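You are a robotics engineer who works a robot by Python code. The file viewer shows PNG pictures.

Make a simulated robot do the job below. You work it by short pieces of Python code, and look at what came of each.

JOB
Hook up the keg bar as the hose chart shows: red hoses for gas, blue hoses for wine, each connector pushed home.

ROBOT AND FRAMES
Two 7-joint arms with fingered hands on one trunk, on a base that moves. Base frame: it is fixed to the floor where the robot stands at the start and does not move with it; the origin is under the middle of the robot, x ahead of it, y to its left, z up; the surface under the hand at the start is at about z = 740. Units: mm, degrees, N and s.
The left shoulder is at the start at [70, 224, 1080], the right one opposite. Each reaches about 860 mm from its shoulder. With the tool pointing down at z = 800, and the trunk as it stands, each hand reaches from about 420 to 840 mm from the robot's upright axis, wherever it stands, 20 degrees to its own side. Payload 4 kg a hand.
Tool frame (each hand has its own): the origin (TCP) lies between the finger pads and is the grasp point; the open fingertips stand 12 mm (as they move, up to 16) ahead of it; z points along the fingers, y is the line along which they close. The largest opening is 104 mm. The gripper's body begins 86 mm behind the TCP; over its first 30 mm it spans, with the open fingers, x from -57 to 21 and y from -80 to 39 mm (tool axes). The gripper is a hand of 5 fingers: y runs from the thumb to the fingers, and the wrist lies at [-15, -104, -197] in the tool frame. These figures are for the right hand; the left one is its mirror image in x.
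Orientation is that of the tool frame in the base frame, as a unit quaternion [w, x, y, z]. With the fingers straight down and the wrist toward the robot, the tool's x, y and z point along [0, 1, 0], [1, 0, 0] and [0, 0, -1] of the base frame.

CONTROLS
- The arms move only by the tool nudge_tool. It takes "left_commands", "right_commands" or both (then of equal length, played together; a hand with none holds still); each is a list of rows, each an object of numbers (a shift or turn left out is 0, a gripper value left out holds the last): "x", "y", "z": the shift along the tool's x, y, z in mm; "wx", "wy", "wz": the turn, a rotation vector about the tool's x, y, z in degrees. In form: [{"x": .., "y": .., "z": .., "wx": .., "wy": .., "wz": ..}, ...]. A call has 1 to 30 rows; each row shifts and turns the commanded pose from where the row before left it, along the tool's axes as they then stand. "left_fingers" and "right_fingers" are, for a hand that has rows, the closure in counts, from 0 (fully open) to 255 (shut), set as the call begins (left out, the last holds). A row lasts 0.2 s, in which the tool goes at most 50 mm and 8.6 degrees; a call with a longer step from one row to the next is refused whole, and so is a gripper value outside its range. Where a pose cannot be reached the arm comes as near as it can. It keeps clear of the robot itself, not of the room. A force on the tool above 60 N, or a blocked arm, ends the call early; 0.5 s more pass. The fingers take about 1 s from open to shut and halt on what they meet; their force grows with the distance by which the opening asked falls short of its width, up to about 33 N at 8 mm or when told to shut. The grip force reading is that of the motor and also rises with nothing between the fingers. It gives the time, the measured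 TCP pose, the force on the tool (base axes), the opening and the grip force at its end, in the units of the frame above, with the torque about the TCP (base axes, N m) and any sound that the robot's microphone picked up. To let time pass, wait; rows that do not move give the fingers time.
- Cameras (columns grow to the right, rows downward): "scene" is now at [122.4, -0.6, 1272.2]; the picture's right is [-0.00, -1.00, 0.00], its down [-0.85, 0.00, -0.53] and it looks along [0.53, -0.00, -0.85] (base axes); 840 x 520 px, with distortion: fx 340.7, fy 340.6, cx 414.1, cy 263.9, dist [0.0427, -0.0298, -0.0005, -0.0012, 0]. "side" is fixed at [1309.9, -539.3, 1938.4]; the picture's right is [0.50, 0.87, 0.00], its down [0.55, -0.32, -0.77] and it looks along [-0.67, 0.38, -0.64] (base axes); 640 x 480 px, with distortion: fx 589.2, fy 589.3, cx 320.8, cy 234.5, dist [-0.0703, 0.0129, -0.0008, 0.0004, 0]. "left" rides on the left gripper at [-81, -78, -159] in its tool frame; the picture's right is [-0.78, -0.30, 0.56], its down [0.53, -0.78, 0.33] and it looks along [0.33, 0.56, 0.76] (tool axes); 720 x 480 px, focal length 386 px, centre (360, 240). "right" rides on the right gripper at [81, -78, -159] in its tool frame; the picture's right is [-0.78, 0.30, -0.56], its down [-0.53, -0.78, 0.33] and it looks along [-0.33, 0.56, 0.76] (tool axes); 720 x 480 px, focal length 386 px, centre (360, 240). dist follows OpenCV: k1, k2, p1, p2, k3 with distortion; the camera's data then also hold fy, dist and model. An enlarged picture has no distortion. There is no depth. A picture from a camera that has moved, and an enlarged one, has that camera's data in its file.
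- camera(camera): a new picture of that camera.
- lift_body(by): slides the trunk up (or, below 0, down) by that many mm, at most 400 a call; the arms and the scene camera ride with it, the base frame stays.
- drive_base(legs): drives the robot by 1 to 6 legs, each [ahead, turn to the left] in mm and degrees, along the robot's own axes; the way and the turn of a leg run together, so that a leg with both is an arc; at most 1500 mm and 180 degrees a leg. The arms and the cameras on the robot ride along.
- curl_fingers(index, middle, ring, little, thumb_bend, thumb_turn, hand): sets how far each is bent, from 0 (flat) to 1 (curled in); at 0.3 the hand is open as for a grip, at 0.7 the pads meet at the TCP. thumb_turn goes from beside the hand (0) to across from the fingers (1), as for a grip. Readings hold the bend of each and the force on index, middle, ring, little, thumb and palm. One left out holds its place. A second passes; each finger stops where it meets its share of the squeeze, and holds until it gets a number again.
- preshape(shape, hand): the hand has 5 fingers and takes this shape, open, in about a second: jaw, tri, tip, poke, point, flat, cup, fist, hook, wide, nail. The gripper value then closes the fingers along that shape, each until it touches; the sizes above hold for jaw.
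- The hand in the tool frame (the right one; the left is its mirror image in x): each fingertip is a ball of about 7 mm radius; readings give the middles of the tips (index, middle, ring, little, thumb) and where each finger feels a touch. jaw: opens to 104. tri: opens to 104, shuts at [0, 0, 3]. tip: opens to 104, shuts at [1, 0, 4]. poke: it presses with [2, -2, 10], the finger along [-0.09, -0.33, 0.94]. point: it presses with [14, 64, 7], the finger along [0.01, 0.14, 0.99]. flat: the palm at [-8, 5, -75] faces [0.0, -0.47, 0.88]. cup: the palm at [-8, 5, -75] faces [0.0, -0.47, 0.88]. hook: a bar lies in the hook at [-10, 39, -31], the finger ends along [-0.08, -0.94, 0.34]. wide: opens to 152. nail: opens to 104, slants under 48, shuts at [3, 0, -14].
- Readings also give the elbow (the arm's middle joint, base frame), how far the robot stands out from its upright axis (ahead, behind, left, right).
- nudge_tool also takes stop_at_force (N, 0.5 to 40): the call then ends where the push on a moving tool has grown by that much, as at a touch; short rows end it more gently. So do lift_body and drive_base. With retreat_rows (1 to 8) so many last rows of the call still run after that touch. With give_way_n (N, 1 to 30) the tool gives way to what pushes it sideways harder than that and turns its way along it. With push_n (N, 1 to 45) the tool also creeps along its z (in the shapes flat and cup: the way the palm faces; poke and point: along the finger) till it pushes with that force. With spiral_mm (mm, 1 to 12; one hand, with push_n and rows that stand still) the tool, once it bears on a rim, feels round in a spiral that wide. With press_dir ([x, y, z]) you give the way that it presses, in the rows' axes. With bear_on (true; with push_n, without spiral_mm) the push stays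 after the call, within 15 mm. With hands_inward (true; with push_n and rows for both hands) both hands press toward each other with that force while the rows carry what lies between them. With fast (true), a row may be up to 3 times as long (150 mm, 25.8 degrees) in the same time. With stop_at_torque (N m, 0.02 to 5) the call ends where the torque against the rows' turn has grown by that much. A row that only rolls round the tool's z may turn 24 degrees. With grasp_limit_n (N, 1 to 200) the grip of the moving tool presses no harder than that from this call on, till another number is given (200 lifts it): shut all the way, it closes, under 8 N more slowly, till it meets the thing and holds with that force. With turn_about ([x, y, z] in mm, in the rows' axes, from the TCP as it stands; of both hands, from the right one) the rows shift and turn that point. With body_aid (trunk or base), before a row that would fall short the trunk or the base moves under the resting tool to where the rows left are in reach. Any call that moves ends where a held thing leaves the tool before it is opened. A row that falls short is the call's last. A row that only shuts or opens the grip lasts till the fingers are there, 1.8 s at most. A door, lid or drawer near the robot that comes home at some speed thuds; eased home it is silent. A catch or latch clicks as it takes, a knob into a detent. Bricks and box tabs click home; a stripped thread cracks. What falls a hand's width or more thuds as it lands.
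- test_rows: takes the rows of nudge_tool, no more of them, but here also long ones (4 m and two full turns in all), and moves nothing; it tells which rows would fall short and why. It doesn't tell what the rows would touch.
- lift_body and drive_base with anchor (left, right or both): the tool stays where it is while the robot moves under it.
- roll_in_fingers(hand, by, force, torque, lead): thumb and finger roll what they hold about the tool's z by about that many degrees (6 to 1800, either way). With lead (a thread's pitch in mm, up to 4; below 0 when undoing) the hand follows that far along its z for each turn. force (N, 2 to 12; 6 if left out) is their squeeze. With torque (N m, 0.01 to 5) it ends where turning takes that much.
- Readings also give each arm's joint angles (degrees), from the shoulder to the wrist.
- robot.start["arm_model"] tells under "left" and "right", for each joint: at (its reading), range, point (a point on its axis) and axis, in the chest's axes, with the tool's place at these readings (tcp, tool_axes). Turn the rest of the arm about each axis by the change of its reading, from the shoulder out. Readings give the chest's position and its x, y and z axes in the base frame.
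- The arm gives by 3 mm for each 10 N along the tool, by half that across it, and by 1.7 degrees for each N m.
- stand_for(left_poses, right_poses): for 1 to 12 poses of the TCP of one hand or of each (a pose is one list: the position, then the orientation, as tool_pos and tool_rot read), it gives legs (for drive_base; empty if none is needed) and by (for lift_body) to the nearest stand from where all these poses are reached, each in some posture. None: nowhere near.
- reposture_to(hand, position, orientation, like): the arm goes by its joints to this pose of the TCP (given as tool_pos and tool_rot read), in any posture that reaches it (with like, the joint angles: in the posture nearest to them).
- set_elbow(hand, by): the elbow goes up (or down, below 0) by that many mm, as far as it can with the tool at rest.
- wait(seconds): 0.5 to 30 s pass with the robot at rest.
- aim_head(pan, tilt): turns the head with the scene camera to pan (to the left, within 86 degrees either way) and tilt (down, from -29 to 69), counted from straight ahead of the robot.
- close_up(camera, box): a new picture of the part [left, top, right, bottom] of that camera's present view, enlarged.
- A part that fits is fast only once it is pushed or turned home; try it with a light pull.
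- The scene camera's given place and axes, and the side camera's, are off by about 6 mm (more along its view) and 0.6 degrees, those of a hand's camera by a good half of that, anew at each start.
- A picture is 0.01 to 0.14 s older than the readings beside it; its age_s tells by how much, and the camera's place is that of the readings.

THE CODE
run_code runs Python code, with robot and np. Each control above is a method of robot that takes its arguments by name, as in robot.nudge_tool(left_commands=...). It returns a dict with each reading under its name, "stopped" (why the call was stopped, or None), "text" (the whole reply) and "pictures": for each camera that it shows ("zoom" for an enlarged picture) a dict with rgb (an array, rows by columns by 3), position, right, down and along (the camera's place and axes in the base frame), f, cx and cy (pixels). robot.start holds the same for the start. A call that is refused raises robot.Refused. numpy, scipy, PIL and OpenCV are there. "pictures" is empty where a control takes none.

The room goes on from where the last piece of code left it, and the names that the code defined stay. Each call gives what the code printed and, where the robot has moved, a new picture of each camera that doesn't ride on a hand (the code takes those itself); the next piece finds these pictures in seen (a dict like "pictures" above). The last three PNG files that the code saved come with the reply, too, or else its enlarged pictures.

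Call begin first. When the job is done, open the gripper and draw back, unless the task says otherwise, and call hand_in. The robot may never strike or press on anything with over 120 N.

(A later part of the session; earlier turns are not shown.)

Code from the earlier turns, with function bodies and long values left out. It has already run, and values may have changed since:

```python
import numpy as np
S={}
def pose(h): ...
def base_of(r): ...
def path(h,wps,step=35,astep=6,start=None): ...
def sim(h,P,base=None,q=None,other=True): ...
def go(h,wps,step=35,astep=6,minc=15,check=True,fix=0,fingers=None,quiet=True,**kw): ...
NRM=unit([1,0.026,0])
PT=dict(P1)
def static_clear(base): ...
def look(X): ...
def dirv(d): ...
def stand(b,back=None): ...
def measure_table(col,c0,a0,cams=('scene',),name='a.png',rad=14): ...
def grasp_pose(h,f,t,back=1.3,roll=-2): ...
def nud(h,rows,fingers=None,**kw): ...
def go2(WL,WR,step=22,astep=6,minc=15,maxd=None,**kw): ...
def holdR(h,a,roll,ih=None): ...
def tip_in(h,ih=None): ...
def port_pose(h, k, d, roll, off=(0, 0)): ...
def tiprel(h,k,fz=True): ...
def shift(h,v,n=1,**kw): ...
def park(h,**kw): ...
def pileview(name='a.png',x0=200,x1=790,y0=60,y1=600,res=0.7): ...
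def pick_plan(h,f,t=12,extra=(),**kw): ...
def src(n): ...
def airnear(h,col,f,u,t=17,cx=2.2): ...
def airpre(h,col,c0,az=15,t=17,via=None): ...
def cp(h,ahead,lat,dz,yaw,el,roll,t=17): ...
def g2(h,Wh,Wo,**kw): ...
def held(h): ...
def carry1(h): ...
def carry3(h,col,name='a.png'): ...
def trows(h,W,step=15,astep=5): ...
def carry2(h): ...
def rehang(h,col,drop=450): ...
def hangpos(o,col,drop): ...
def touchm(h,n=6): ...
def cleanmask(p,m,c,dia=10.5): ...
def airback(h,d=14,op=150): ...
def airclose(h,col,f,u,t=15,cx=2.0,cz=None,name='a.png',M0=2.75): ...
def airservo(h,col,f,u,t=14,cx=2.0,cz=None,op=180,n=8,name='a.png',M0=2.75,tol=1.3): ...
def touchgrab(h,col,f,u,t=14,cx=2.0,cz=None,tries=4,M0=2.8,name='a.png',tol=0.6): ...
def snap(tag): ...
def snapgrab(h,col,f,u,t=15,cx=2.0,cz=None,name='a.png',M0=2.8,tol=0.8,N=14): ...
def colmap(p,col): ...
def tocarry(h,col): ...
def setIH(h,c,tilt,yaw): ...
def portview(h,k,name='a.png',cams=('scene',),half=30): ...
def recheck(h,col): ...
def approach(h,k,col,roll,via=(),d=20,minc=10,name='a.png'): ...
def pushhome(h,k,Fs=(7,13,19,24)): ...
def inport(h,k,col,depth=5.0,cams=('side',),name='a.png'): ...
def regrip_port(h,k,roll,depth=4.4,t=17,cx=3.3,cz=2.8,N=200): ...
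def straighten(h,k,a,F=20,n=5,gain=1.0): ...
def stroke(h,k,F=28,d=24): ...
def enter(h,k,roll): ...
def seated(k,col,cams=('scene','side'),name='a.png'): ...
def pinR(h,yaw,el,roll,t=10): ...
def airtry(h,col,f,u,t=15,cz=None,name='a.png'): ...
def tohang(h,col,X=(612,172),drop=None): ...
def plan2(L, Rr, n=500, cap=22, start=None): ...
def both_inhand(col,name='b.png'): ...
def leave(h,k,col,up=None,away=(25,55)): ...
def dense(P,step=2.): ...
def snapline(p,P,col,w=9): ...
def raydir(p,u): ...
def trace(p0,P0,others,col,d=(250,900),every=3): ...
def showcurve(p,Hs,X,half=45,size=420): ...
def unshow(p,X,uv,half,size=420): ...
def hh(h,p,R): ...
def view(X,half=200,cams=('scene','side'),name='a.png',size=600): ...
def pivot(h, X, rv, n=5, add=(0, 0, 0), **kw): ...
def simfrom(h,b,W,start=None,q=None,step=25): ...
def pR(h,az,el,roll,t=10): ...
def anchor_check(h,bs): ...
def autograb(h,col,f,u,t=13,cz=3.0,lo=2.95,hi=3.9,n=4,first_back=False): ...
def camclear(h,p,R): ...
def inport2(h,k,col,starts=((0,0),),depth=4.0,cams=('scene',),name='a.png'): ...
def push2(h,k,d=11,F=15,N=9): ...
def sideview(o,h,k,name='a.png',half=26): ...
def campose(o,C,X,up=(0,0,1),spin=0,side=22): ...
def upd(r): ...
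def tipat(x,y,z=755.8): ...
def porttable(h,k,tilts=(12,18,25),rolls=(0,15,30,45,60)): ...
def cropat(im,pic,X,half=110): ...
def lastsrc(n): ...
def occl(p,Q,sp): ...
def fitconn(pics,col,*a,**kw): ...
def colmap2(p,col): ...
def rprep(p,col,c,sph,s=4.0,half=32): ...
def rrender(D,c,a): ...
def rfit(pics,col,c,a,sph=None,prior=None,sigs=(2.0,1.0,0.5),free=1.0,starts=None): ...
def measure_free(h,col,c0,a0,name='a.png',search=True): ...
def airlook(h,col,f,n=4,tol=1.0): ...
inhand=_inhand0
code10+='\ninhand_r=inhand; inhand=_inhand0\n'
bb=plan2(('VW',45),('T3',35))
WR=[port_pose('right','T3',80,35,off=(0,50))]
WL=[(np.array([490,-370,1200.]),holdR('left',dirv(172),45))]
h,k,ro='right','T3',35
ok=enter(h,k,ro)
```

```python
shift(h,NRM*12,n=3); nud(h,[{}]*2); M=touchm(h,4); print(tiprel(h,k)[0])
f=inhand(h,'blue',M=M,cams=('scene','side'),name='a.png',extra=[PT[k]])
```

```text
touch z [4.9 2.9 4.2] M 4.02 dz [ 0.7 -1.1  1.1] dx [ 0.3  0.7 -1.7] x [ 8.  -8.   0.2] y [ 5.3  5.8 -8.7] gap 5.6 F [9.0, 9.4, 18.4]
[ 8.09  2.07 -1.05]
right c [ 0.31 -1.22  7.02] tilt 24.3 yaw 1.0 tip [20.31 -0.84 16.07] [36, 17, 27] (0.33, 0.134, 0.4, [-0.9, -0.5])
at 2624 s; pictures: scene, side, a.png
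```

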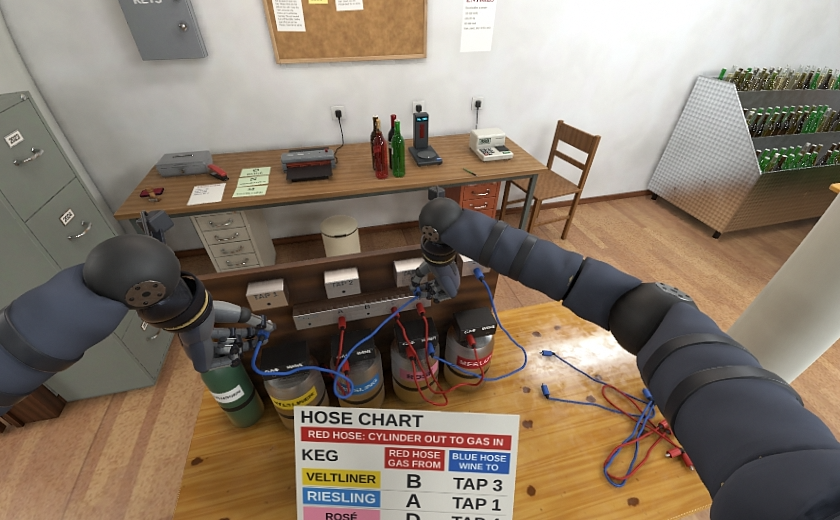

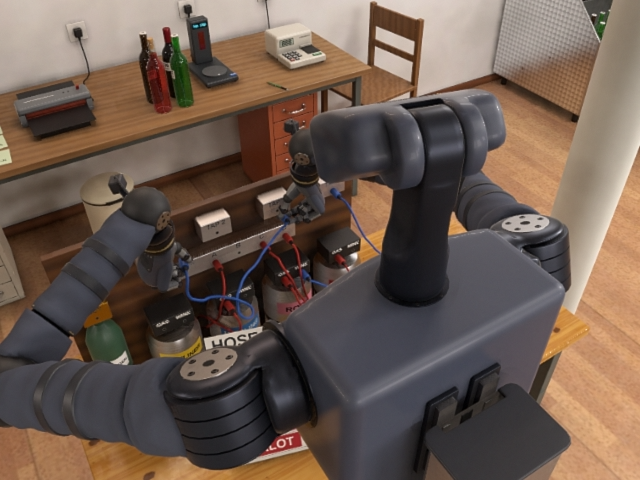

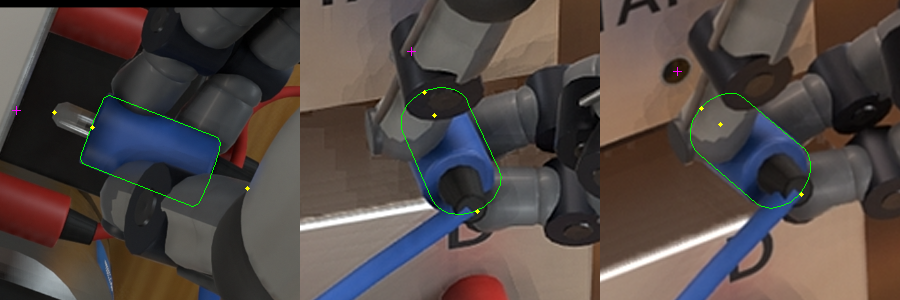

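```python
setIH(h,[0.3,-1.4,6.3],22.8,0); print(tip_in(h))
ok=enter(h,k,ro); print(ok); touchm('left',1)
```

```text
[20.53 -1.4  14.81]
aligned [ 3.21 -1.56  0.06]
aligned [4.13 0.35 1.03]
feel [-2.52  0.79  0.82] [ 0.15 -0.12] [3.0, 1.4, 1.2] True
7 [] [5.7, 2.6, 1.8] [-3.25 -0.05  1.48]
   touch z [6.7 2.9 4.1] M 4.57 dz [2.5 0.  1.1] dx [-0.2  0.9 -0.1] x [ 8.8 -9.1 -0.3] y [ 5.7  6.  -9.3] gap 4.4 F [12.2, 9.2, 19.2]
True
   touch z [4.5 1.9 2.6] M 3.00 dz [ 0.8 -2.1  0. ] dx [ 1.  -1.2 -0.1] x [-8.6  7.2  0. ] y [ 5.8  6.7 -7.5] gap 8.5 F [8.4, 5.8, 13.6]
at 2630 s; pictures: scene, side, a.png
```

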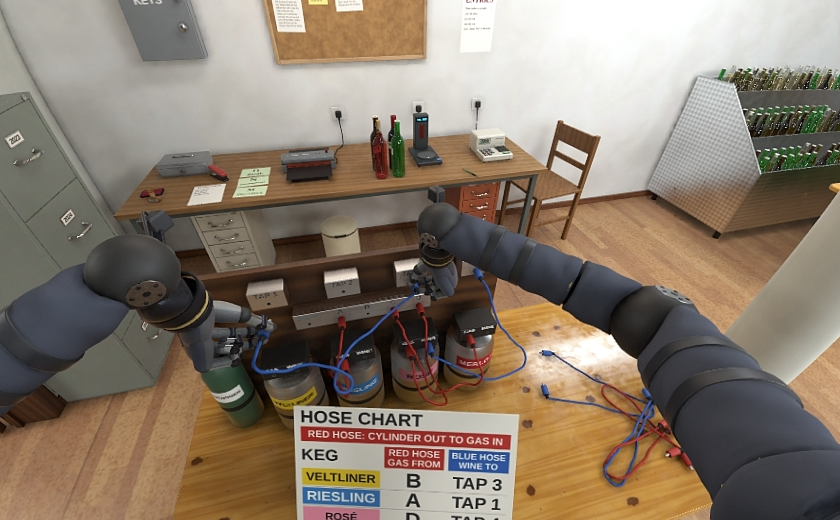

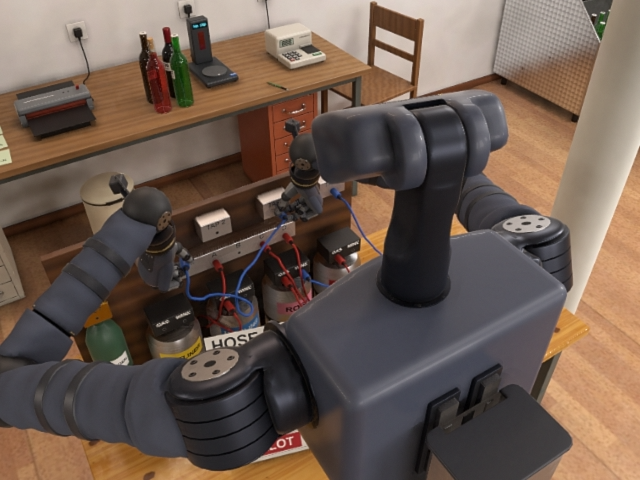

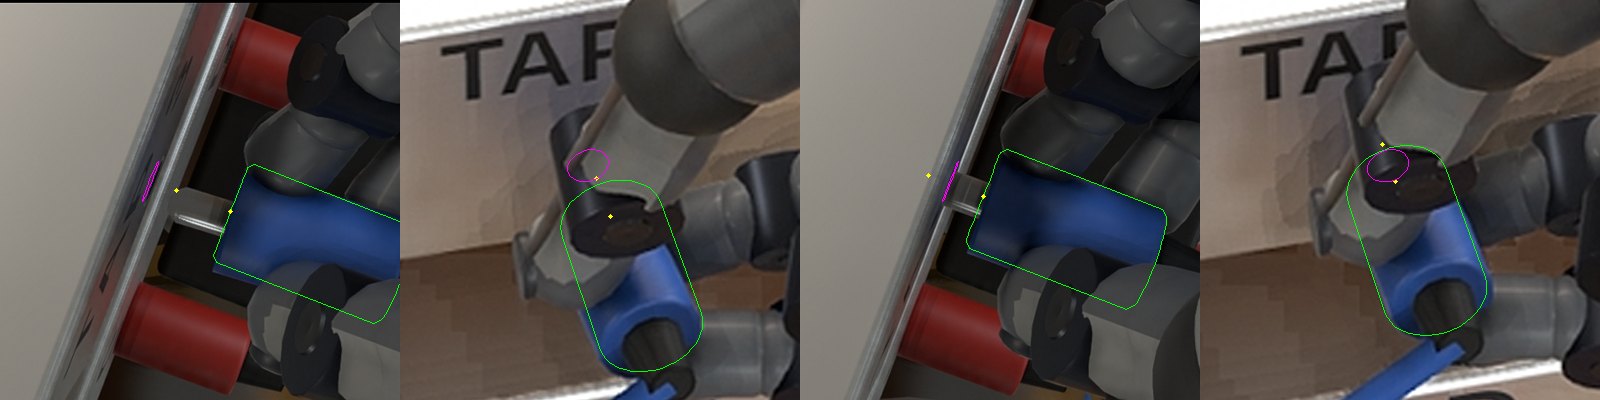

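```python
p,R=pose(h); pivot(h,PT[k],R[:,2]*6,n=3); print(S[h+'_force'])
sn=stroke(h,k,F=16,d=13); print(sn); portview(h,k,name='b.png',cams=('scene','side')); touchm(h,2)
```

```text
[4.3, 2.9, 1.2]
   [heard] snap
stroke snap False [13.7, 3.5, -1.4] [-10.68   2.5    0.53] [[7.8, 7.7, 3.5], [-10.1, 11.0, 3.7], [-2.1, -13.0, 2.5]] [15.0, 11.2, 0.0, 0.1, 19.5, 0.0]
True
   touch z [6.6 4.6 3.8] M 4.98 dz [3.  0.8 1.3] dx [-0.3  0.   0. ] x [  7.5 -10.   -2.1] y [ 5.   7.8 -8.5] gap 5.3 F [15.6, 11.2, 19.6]
at 2633 s; pictures: scene, side, b.png
```

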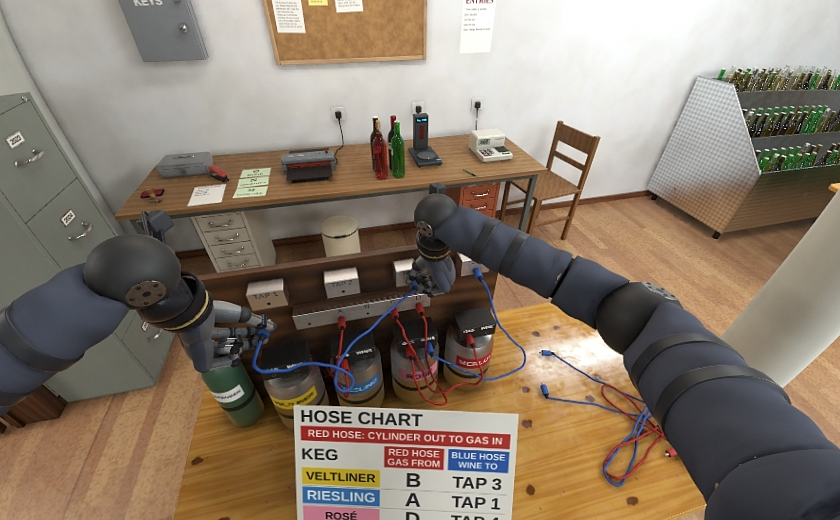

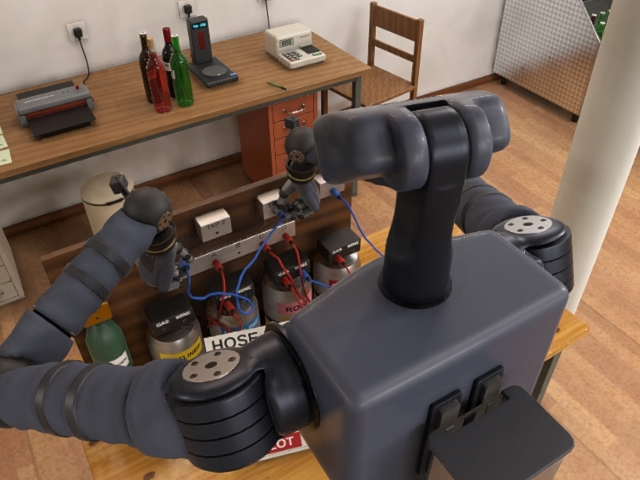

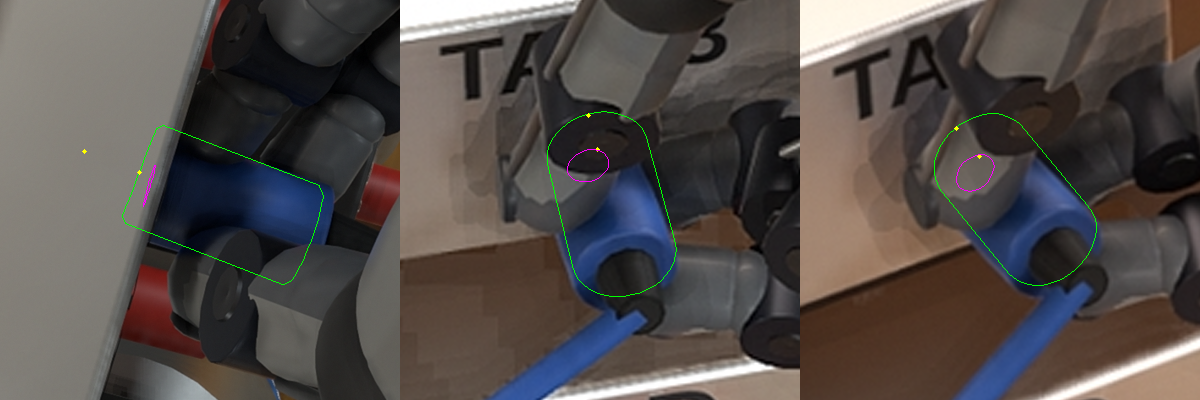

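```python
ok=leave(h,k,'blue'); print(ok); touchm('left',3); view([420,-260,1040],half=200,cams=('scene',))
```

```text
pull [] [-1.5, 1.6, 0.2] [-8.2   1.35  0.29]
out []
released True
T3 seated: out 12.9 right -0.6 up 0.4 [77, 76]
True
   touch z [5.  2.5 1.9] M 3.17 dz [ 0.6 -1.6 -0.6] dx [-0.8 -1.1 -0.3] x [-8.4  9.1  0.2] y [ 7.   6.9 -7.8] gap 8.7 F [7.6, 6.1, 13.3]
at 2652 s; pictures: scene, side, c.png, a.png
```

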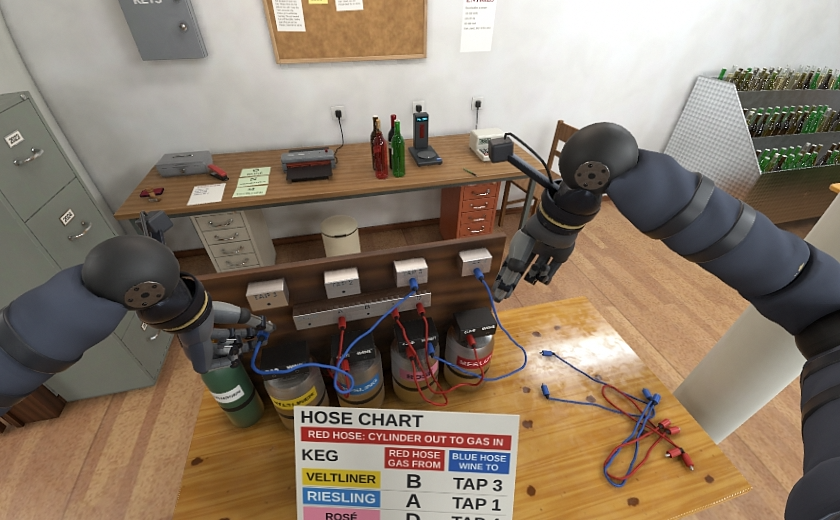

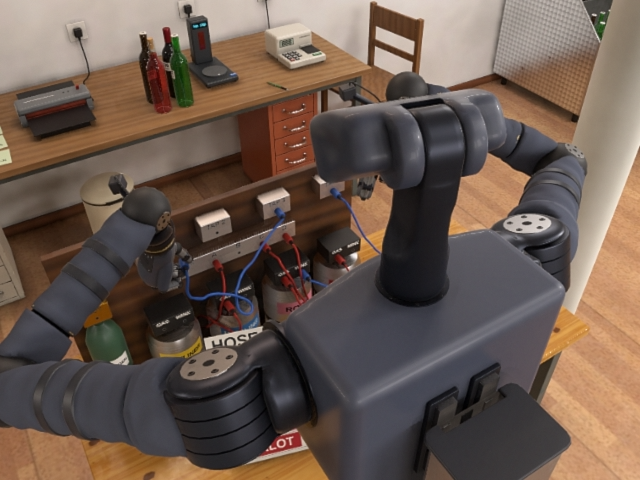

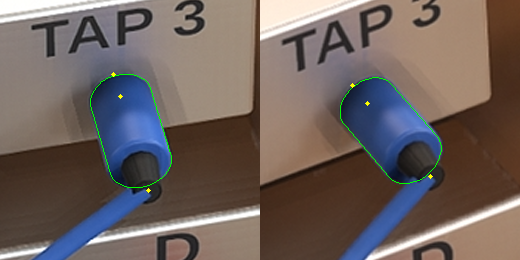

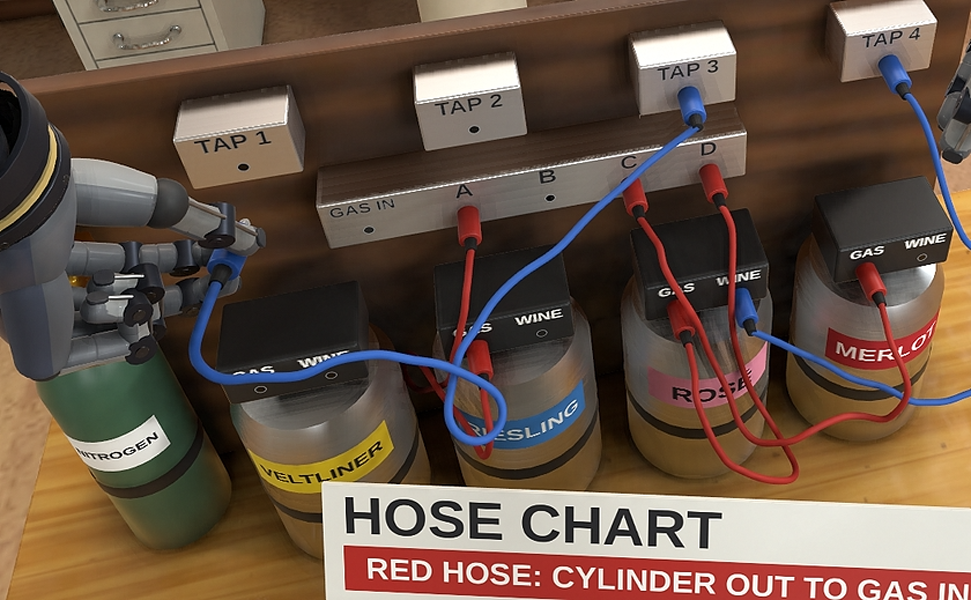

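```python
h,k,ro='left','VW',48
look(pose(h)[0]); M=touchm(h,4); f=inhand(h,'blue',M=M,cams=('scene','side'),name='a.png')
W=[port_pose(h,k,35,ro,off=(-30,170)),port_pose(h,k,22,ro,off=(-30,90)),port_pose(h,k,16,ro,off=(-12,30)),port_pose(h,k,14,ro)]
print(sim(h,path(h,W,12,5)))
```

```text
touch z [3.8 2.  1.6] M 2.46 dz [-0.7 -1.4 -0.8] dx [-0.6 -0.7 -0.5] x [-8.2  8.2  0. ] y [ 7.  7. -8.] gap 9.1 F [8.2, 5.9, 13.6]
left c [-1.56 -0.26  2.87] tilt 28.3 yaw -5.0 tip [-20.81  -2.17  13.24] [44, 19, 23] (0.25, 0.089, 0.14, [0.7, -0.0])
{'err': 0.0, 'jm': 7, 'q': array([ 17.,   6., -14.,  90.,  11., -86., 128.]), 'bar': (23, 4), 'chart': (21, 13), 'pillar': (1017, 0), 'plugs': (76, 0), 'table': (194, 5), 'other': (330, 41)}
at 2654 s; pictures: scene, side, a.png
```

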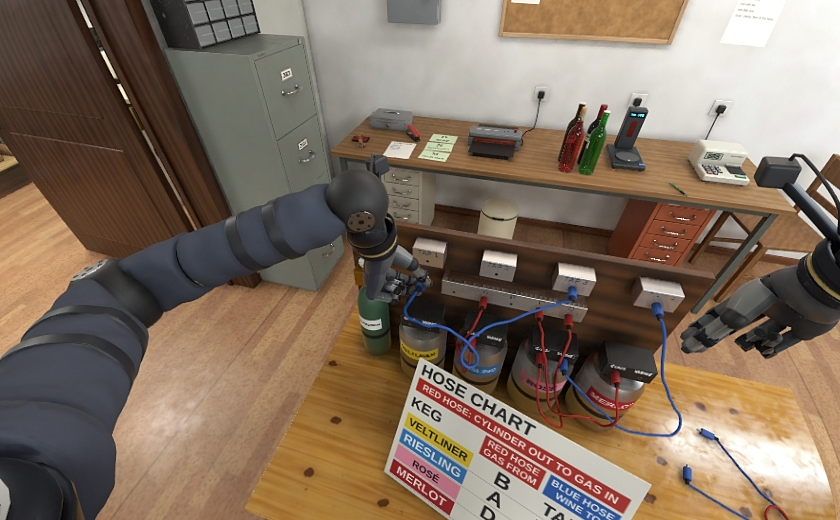

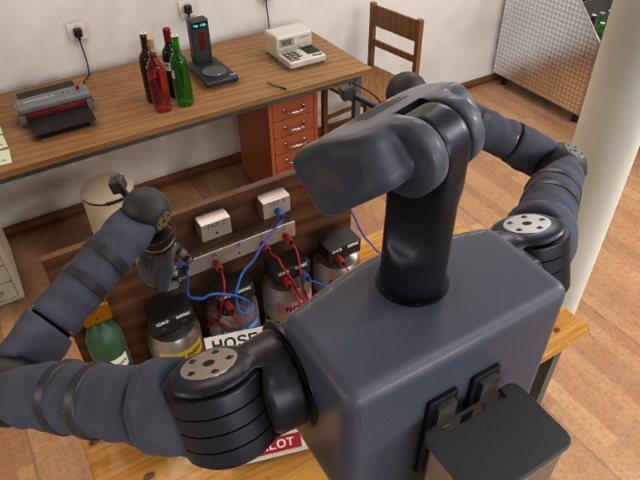

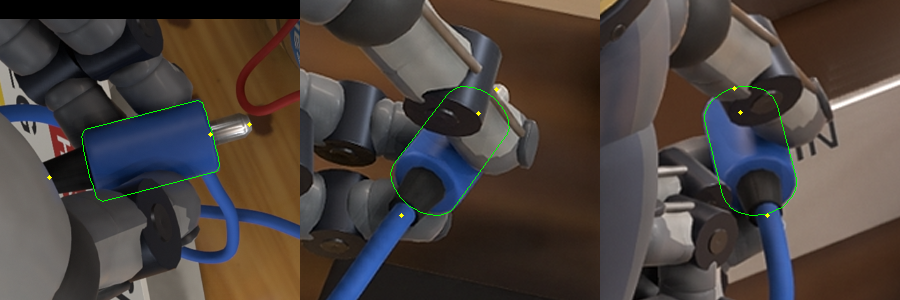

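```python
r=go(h,[port_pose(h,k,15,ro,off=(-30,170)),port_pose(h,k,12,ro,off=(-30,90))],step=10,minc=12,stop_at_force=4); touchm(h,2); look(PT[k]); view(PT[k]+[50,50,30],half=150)
```

```text
touch z [4.4 2.2 2. ] M 2.85 dz [ 0.  -1.2 -0.5] dx [-0.7 -1.  -0.6] x [-8.2  7.9  0. ] y [ 7.1  7.  -8.7] gap 9.1 F [8.2, 5.6, 13.4]
at 2663 s; pictures: scene, side, a.png
```

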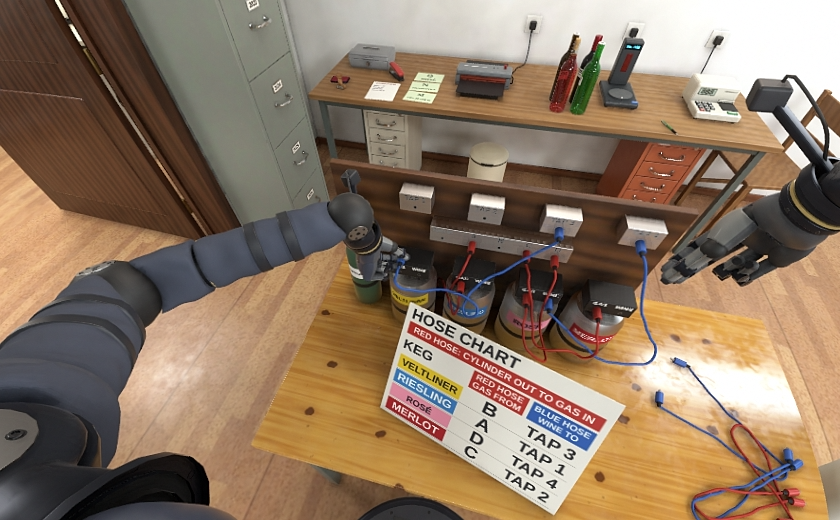

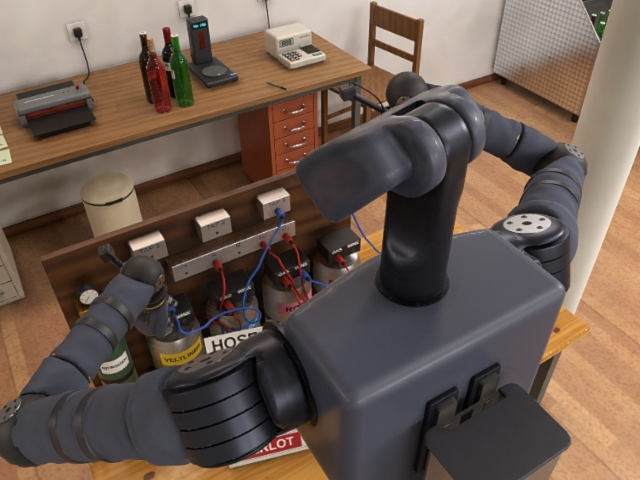

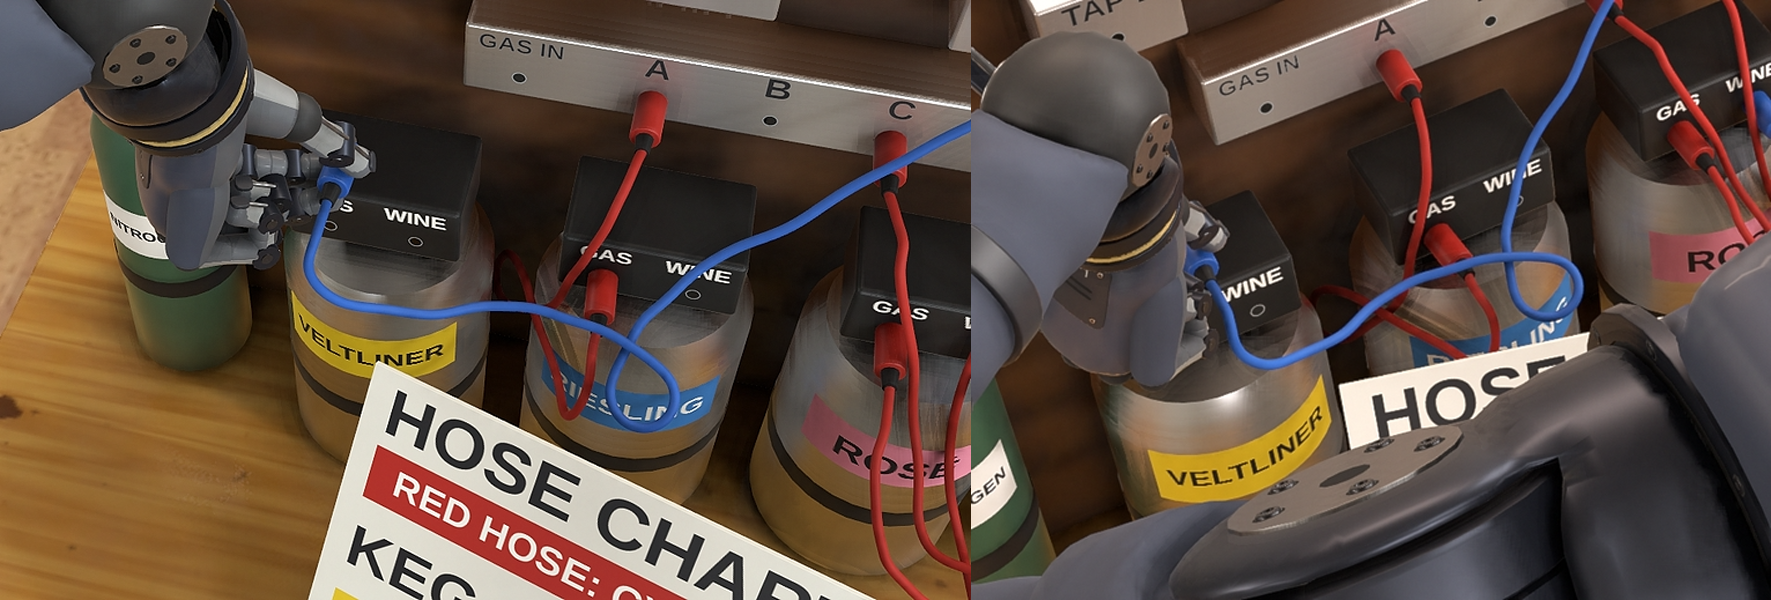

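```python
approach(h,k,'blue',ro,via=[port_pose(h,k,13,ro,off=(-12,30))],d=12,name=None); M=touchm(h,3)
f=inhand(h,'blue',M=M,cams=('scene','side'),name='b.png',keep=0.1); print(tiprel(h,k))
ims=portview(h,k,name='a.png',cams=('scene','side'))
```

```text
t 2666.1 stopped None base [1011.7 -231.4 -179.3 1399.8]
  left [433.1, -377.2, 960.2] [-0.382, 0.887, 0.148, -0.213] F [0.9, -0.7, 0.4] gap 10.1 grip 14.0 q [40.0, 34.0, -61.0, 90.0, 40.0, -69.0, 162.0]
left c [-1.9   0.33  2.92] tilt 28.2 yaw -5.9 tip [-21.14  -1.93  13.24] [45] (0.14, 0.042, 0.63, [])
(array([10.9 , -1.99,  0.56]), array([0.56, 1.01]))
   touch z [3.8 2.4 2.1] M 2.77 dz [-0.6 -1.6  0.2] dx [-0.9  0.1 -0.8] x [-8.5  8.3 -0.9] y [ 7.1  7.  -8.3] gap 10.1 F [8.9, 5.4, 14.3]
left c [-1.95  0.33  2.91] tilt 18.4 yaw -10.1 tip [-22.46  -3.52   9.72] [27, 3, 11] (0.24, 0.162, 3.19, [2.0, -0.9])
(array([11.28, -3.63,  4.27]), array([-3.72, 10.64]))
at 2667 s; pictures: scene, side, b.png, a.png
```

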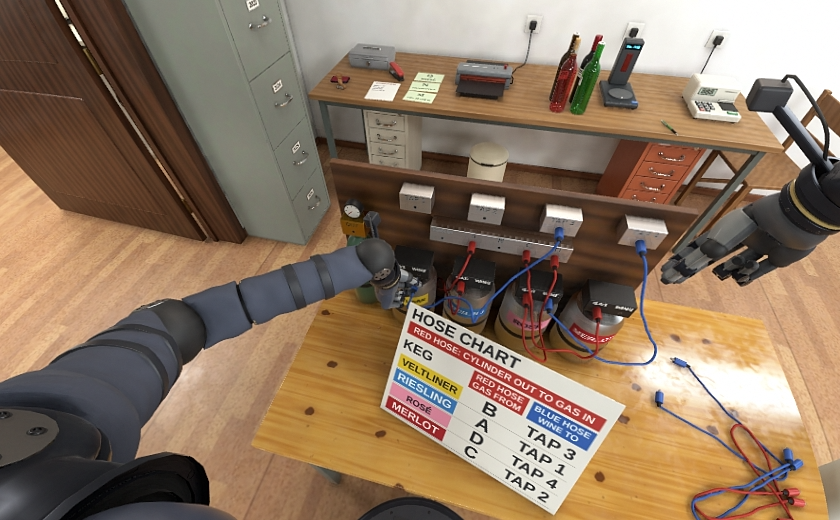

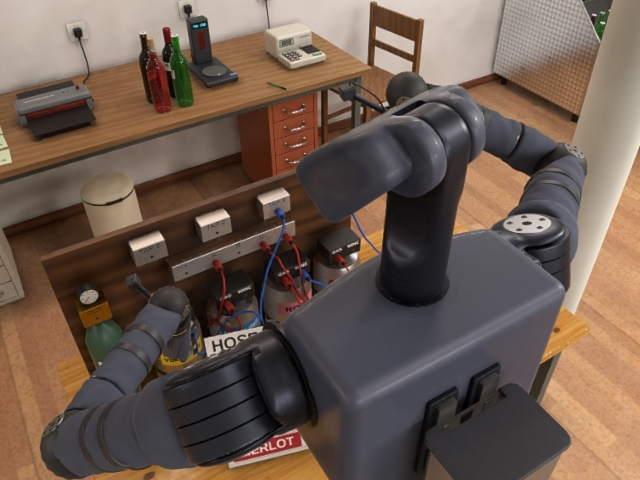

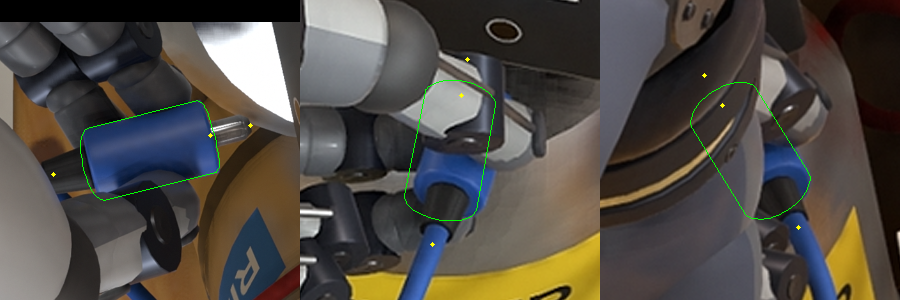

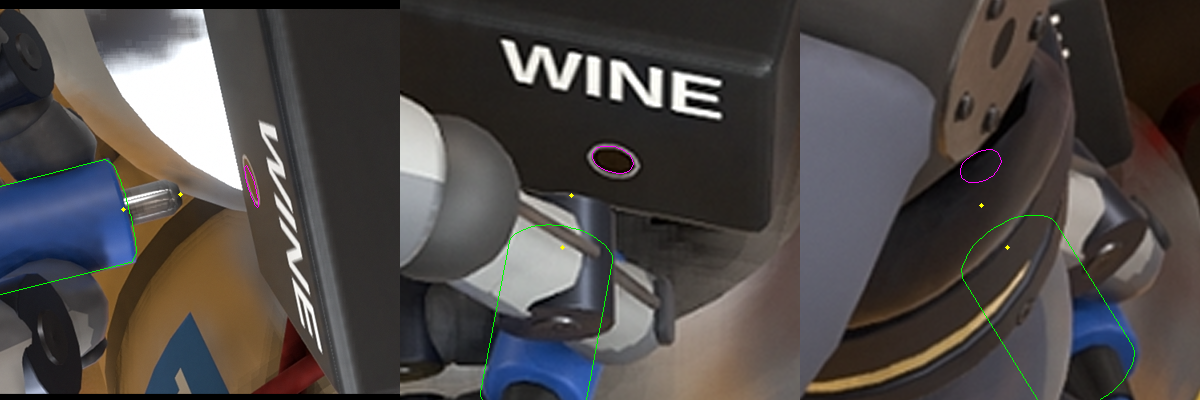

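```python
setIH(h,[-1.9,0.33,2.92],27.8,-5.9); print(tip_in(h))
ok=enter(h,k,ro); print(ok)
if ok:
    sn=stroke(h,k,F=16,d=14); print(sn); portview(h,k,name='b.png',cams=('scene',)); touchm(h,2)
```

```text
[-21.21  -1.93  13.1 ]
aligned [ 4.19 -0.51  0.32]
feel [-2.08  0.02  0.85] [-0.13  0.24] [1.4, -0.2, 1.7] True
7 [] [5.9, -0.8, 1.8] [-3.52 -1.07  0.32]
   touch z [3.6 1.8 1.5] M 2.30 dz [-0.4 -3.1  0.1] dx [ 0.7 -1.1 -1.5] x [-6.9  7.9  0.2] y [ 6.4  7.6 -7.9] gap 8.7 F [12.2, 8.9, 19.7]
True
   [heard] snap
stroke snap False [16.1, -1.7, 4.3] [-11.58  -1.83  -0.69] [[-7.0, 10.5, 4.2], [9.0, 11.1, 4.9], [1.2, -12.0, 1.4]] [13.6, 9.5, 0.0, 0.0, 21.8, 0.0]
True
   touch z [4.8 1.2 1.9] M 2.62 dz [ 1.6 -2.2  0.5] dx [ 0.5 -1.1  0.8] x [-5.8  8.9  2. ] y [ 7.2  6.9 -8.4] gap 10.1 F [14.1, 9.6, 21.6]
at 2674 s; pictures: scene, side, a.png, b.png
```

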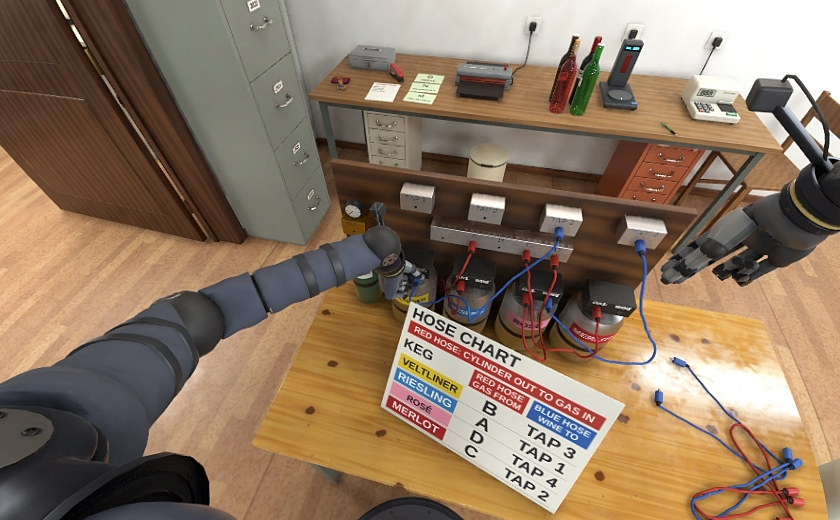

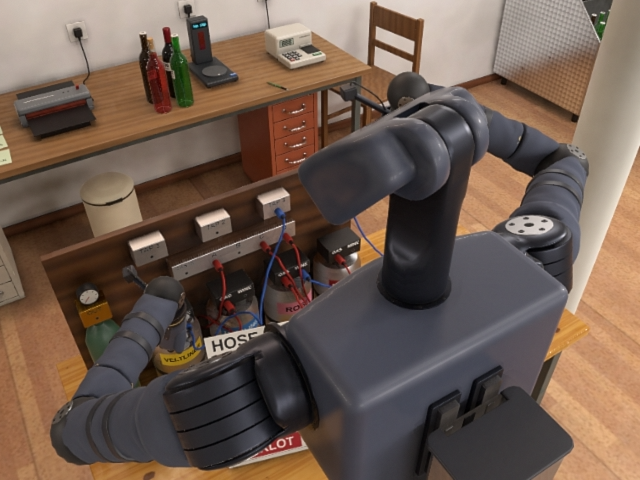

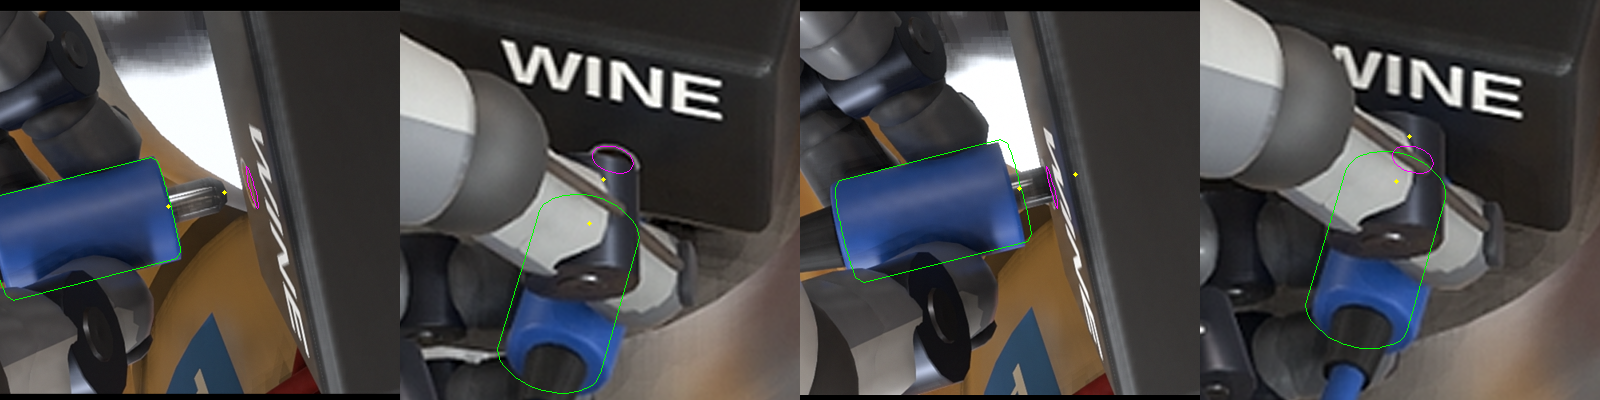

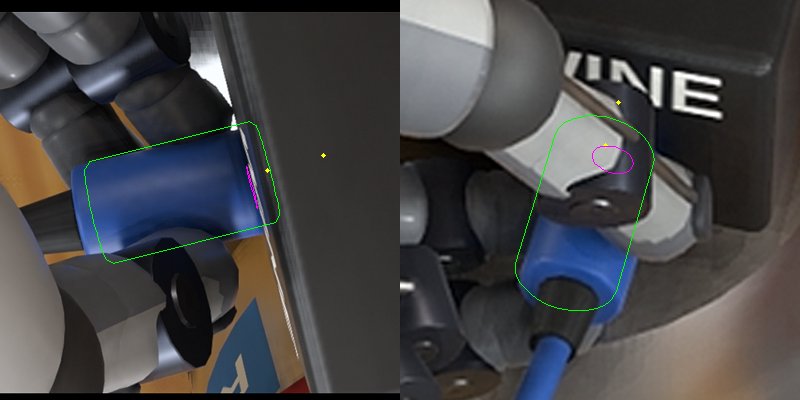

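```python
ok=leave(h,k,'blue'); print(ok); view([400,-260,1020],half=220,cams=('scene',),name='b.png')
go('left',[park('left',dz=-40,lat=250)],minc=15); go('right',[park('right',dz=-60,lat=230)],minc=15)
open('/workdir/runs/start0/lib10.py','w').write(code10)
```

```text
pull [] [-2.5, -1.2, 0.8] [-7.51 -0.28  0.71]
out []
released True
VW seated: out 11.9 right 0.6 up 0.1 [79, 75]
True
at 2698 s; pictures: scene, side, c.png, b.png
```

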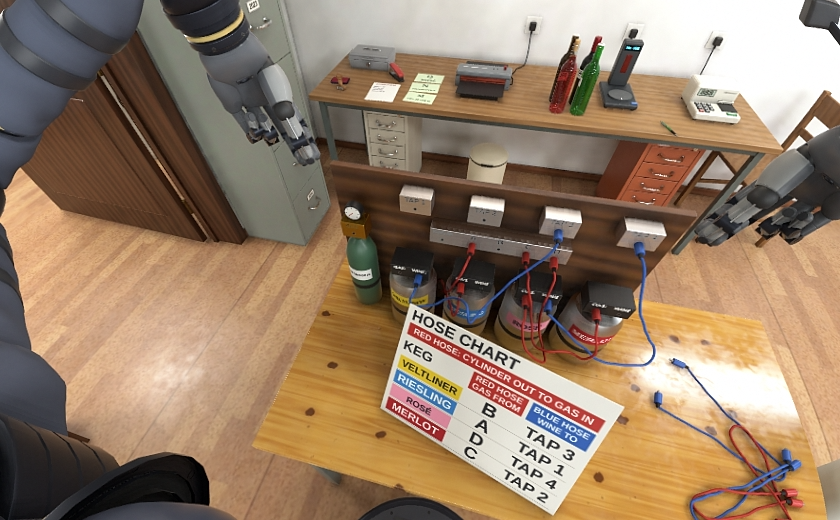

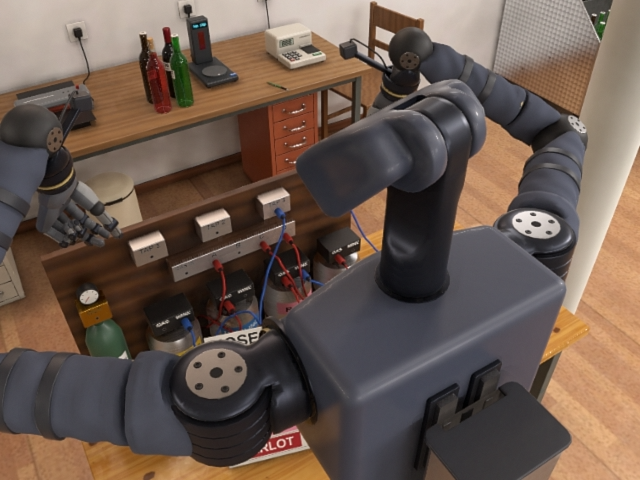

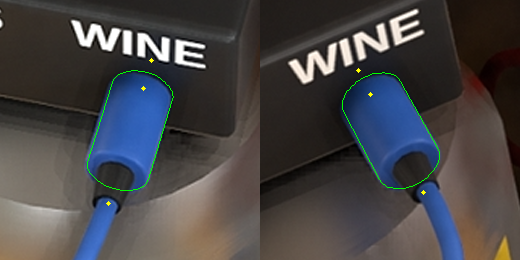

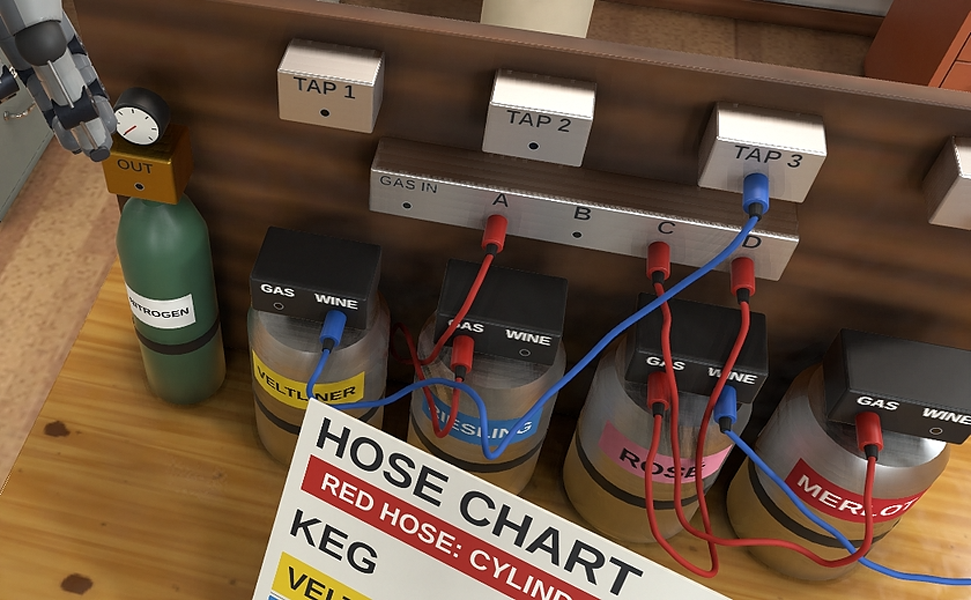

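```python
stand((1100,170,180,1400)); pp=pileview(x0=290,x1=790,y0=180,y1=600,res=0.5)
```

```text
drive clear [(122, False), (117, True)] end 161
base [1101.2, 185.3, 178.9]
at 2709 s; pictures: scene, side, a.png
```

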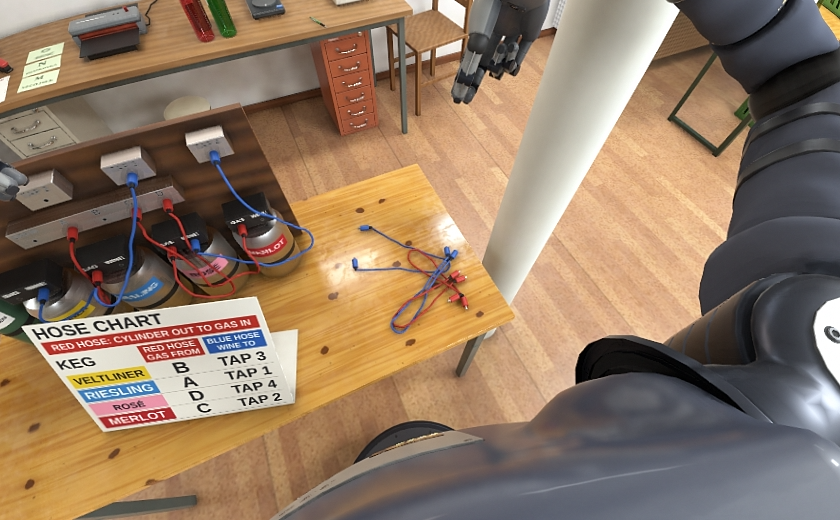

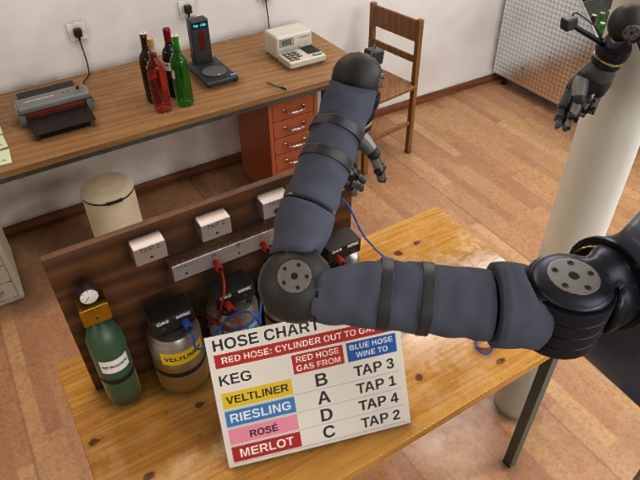

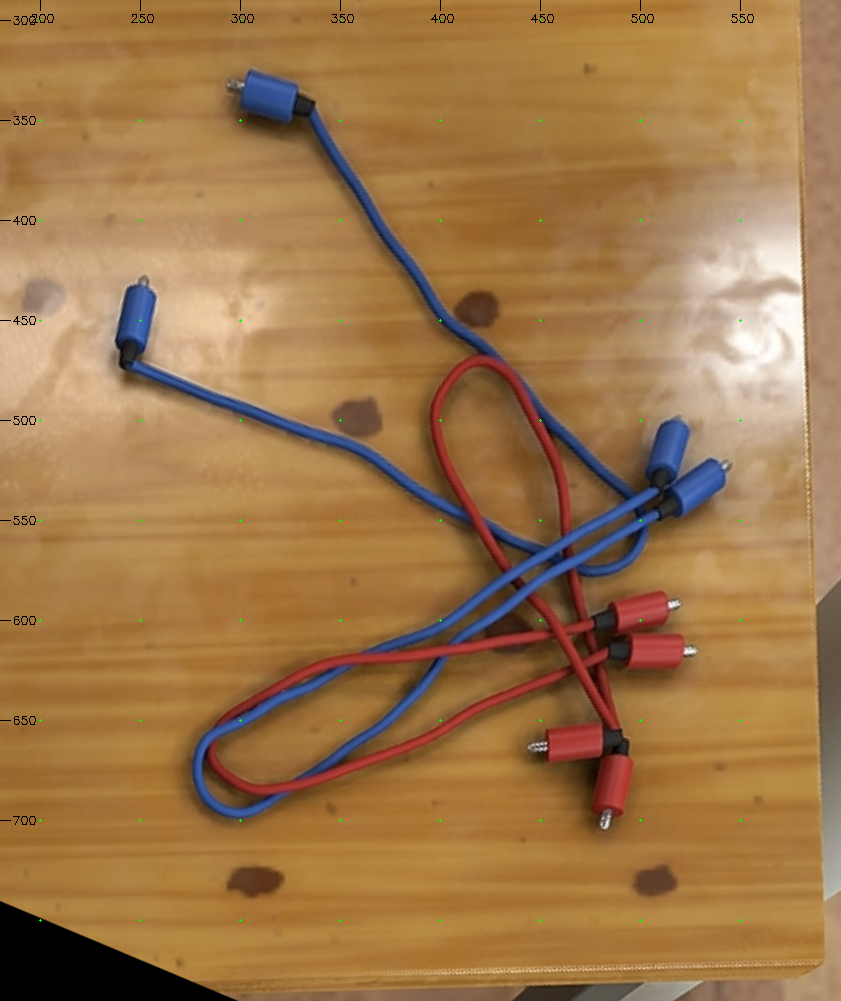

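```python
look([340,315,745]); fa=measure_table('blue',np.array([338,315,747.5]),dirv(258),name='a.png',rad=12)
bb,sc=pick_plan('right',fa,t=10,start=(1080,185,180,1230))
p,R=grasp_pose('right',fa,10); b=base_of(S)
for b_ in [bb,(b[0],b[1],b[2],1200),(1050,185,180,1220)]:
    print(np.round(b_),static_clear(b_),simfrom('right',b_,[(p+[130,30,260],R),(p+[0,0,90],R),(p,R)]))
```

```text
conn [338.43 314.71 747.05] 253.1 pitch -0.0 [81] (0.39, 0.129, 0.25, [])
hand clear {'bar': (106, 24), 'chart': (262, 24), 'plugs': (174, 24)} {'bar': (112, 24), 'chart': (256, 24), 'plugs': (173, 24)}
here 3 stand [1067.  186.  185. 1175.] 30 [(30, [51, 22, -56, 60, 22, -55, 65]), (41, [68, 30, -77, 71, 38, -61, 75])]
[1067.  186.  185. 1175.] {'bar': 231, 'chart': 111, 'pillar': 117, 'plugs': 206, 'table': 346} {'err': 0.0, 'jm': 15, 'q': array([ 52.,  22., -59.,  60.,  23., -55.,  66.]), 'bar': (106, 24), 'chart': (242, 24), 'pillar': (103, 33), 'plugs': (173, 24), 'table': (5, 5)}
[1103.  183.  179. 1200.] {'bar': 240, 'chart': 134, 'pillar': 156, 'plugs': 215, 'table': 371} {'err': 0.0, 'jm': 15, 'q': array([ 61.,   0., -59.,  20.,  29., -37.,  51.]), 'bar': (106, 24), 'chart': (242, 24), 'pillar': (147, 33), 'plugs': (173, 24), 'table': (5, 5)}
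[1050  185  180 1220] {'bar': 198, 'chart': 150, 'pillar': 113, 'plugs': 175, 'table': 391} {'err': 0.0, 'jm': 15, 'q': array([ 49.,  14., -59.,  51.,  18., -48.,  65.]), 'bar': (106, 24), 'chart': (242, 24), 'pillar': (104, 33), 'plugs': (173, 24), 'table': (5, 5)}
at 2710 s; pictures: scene, side, a.png
```

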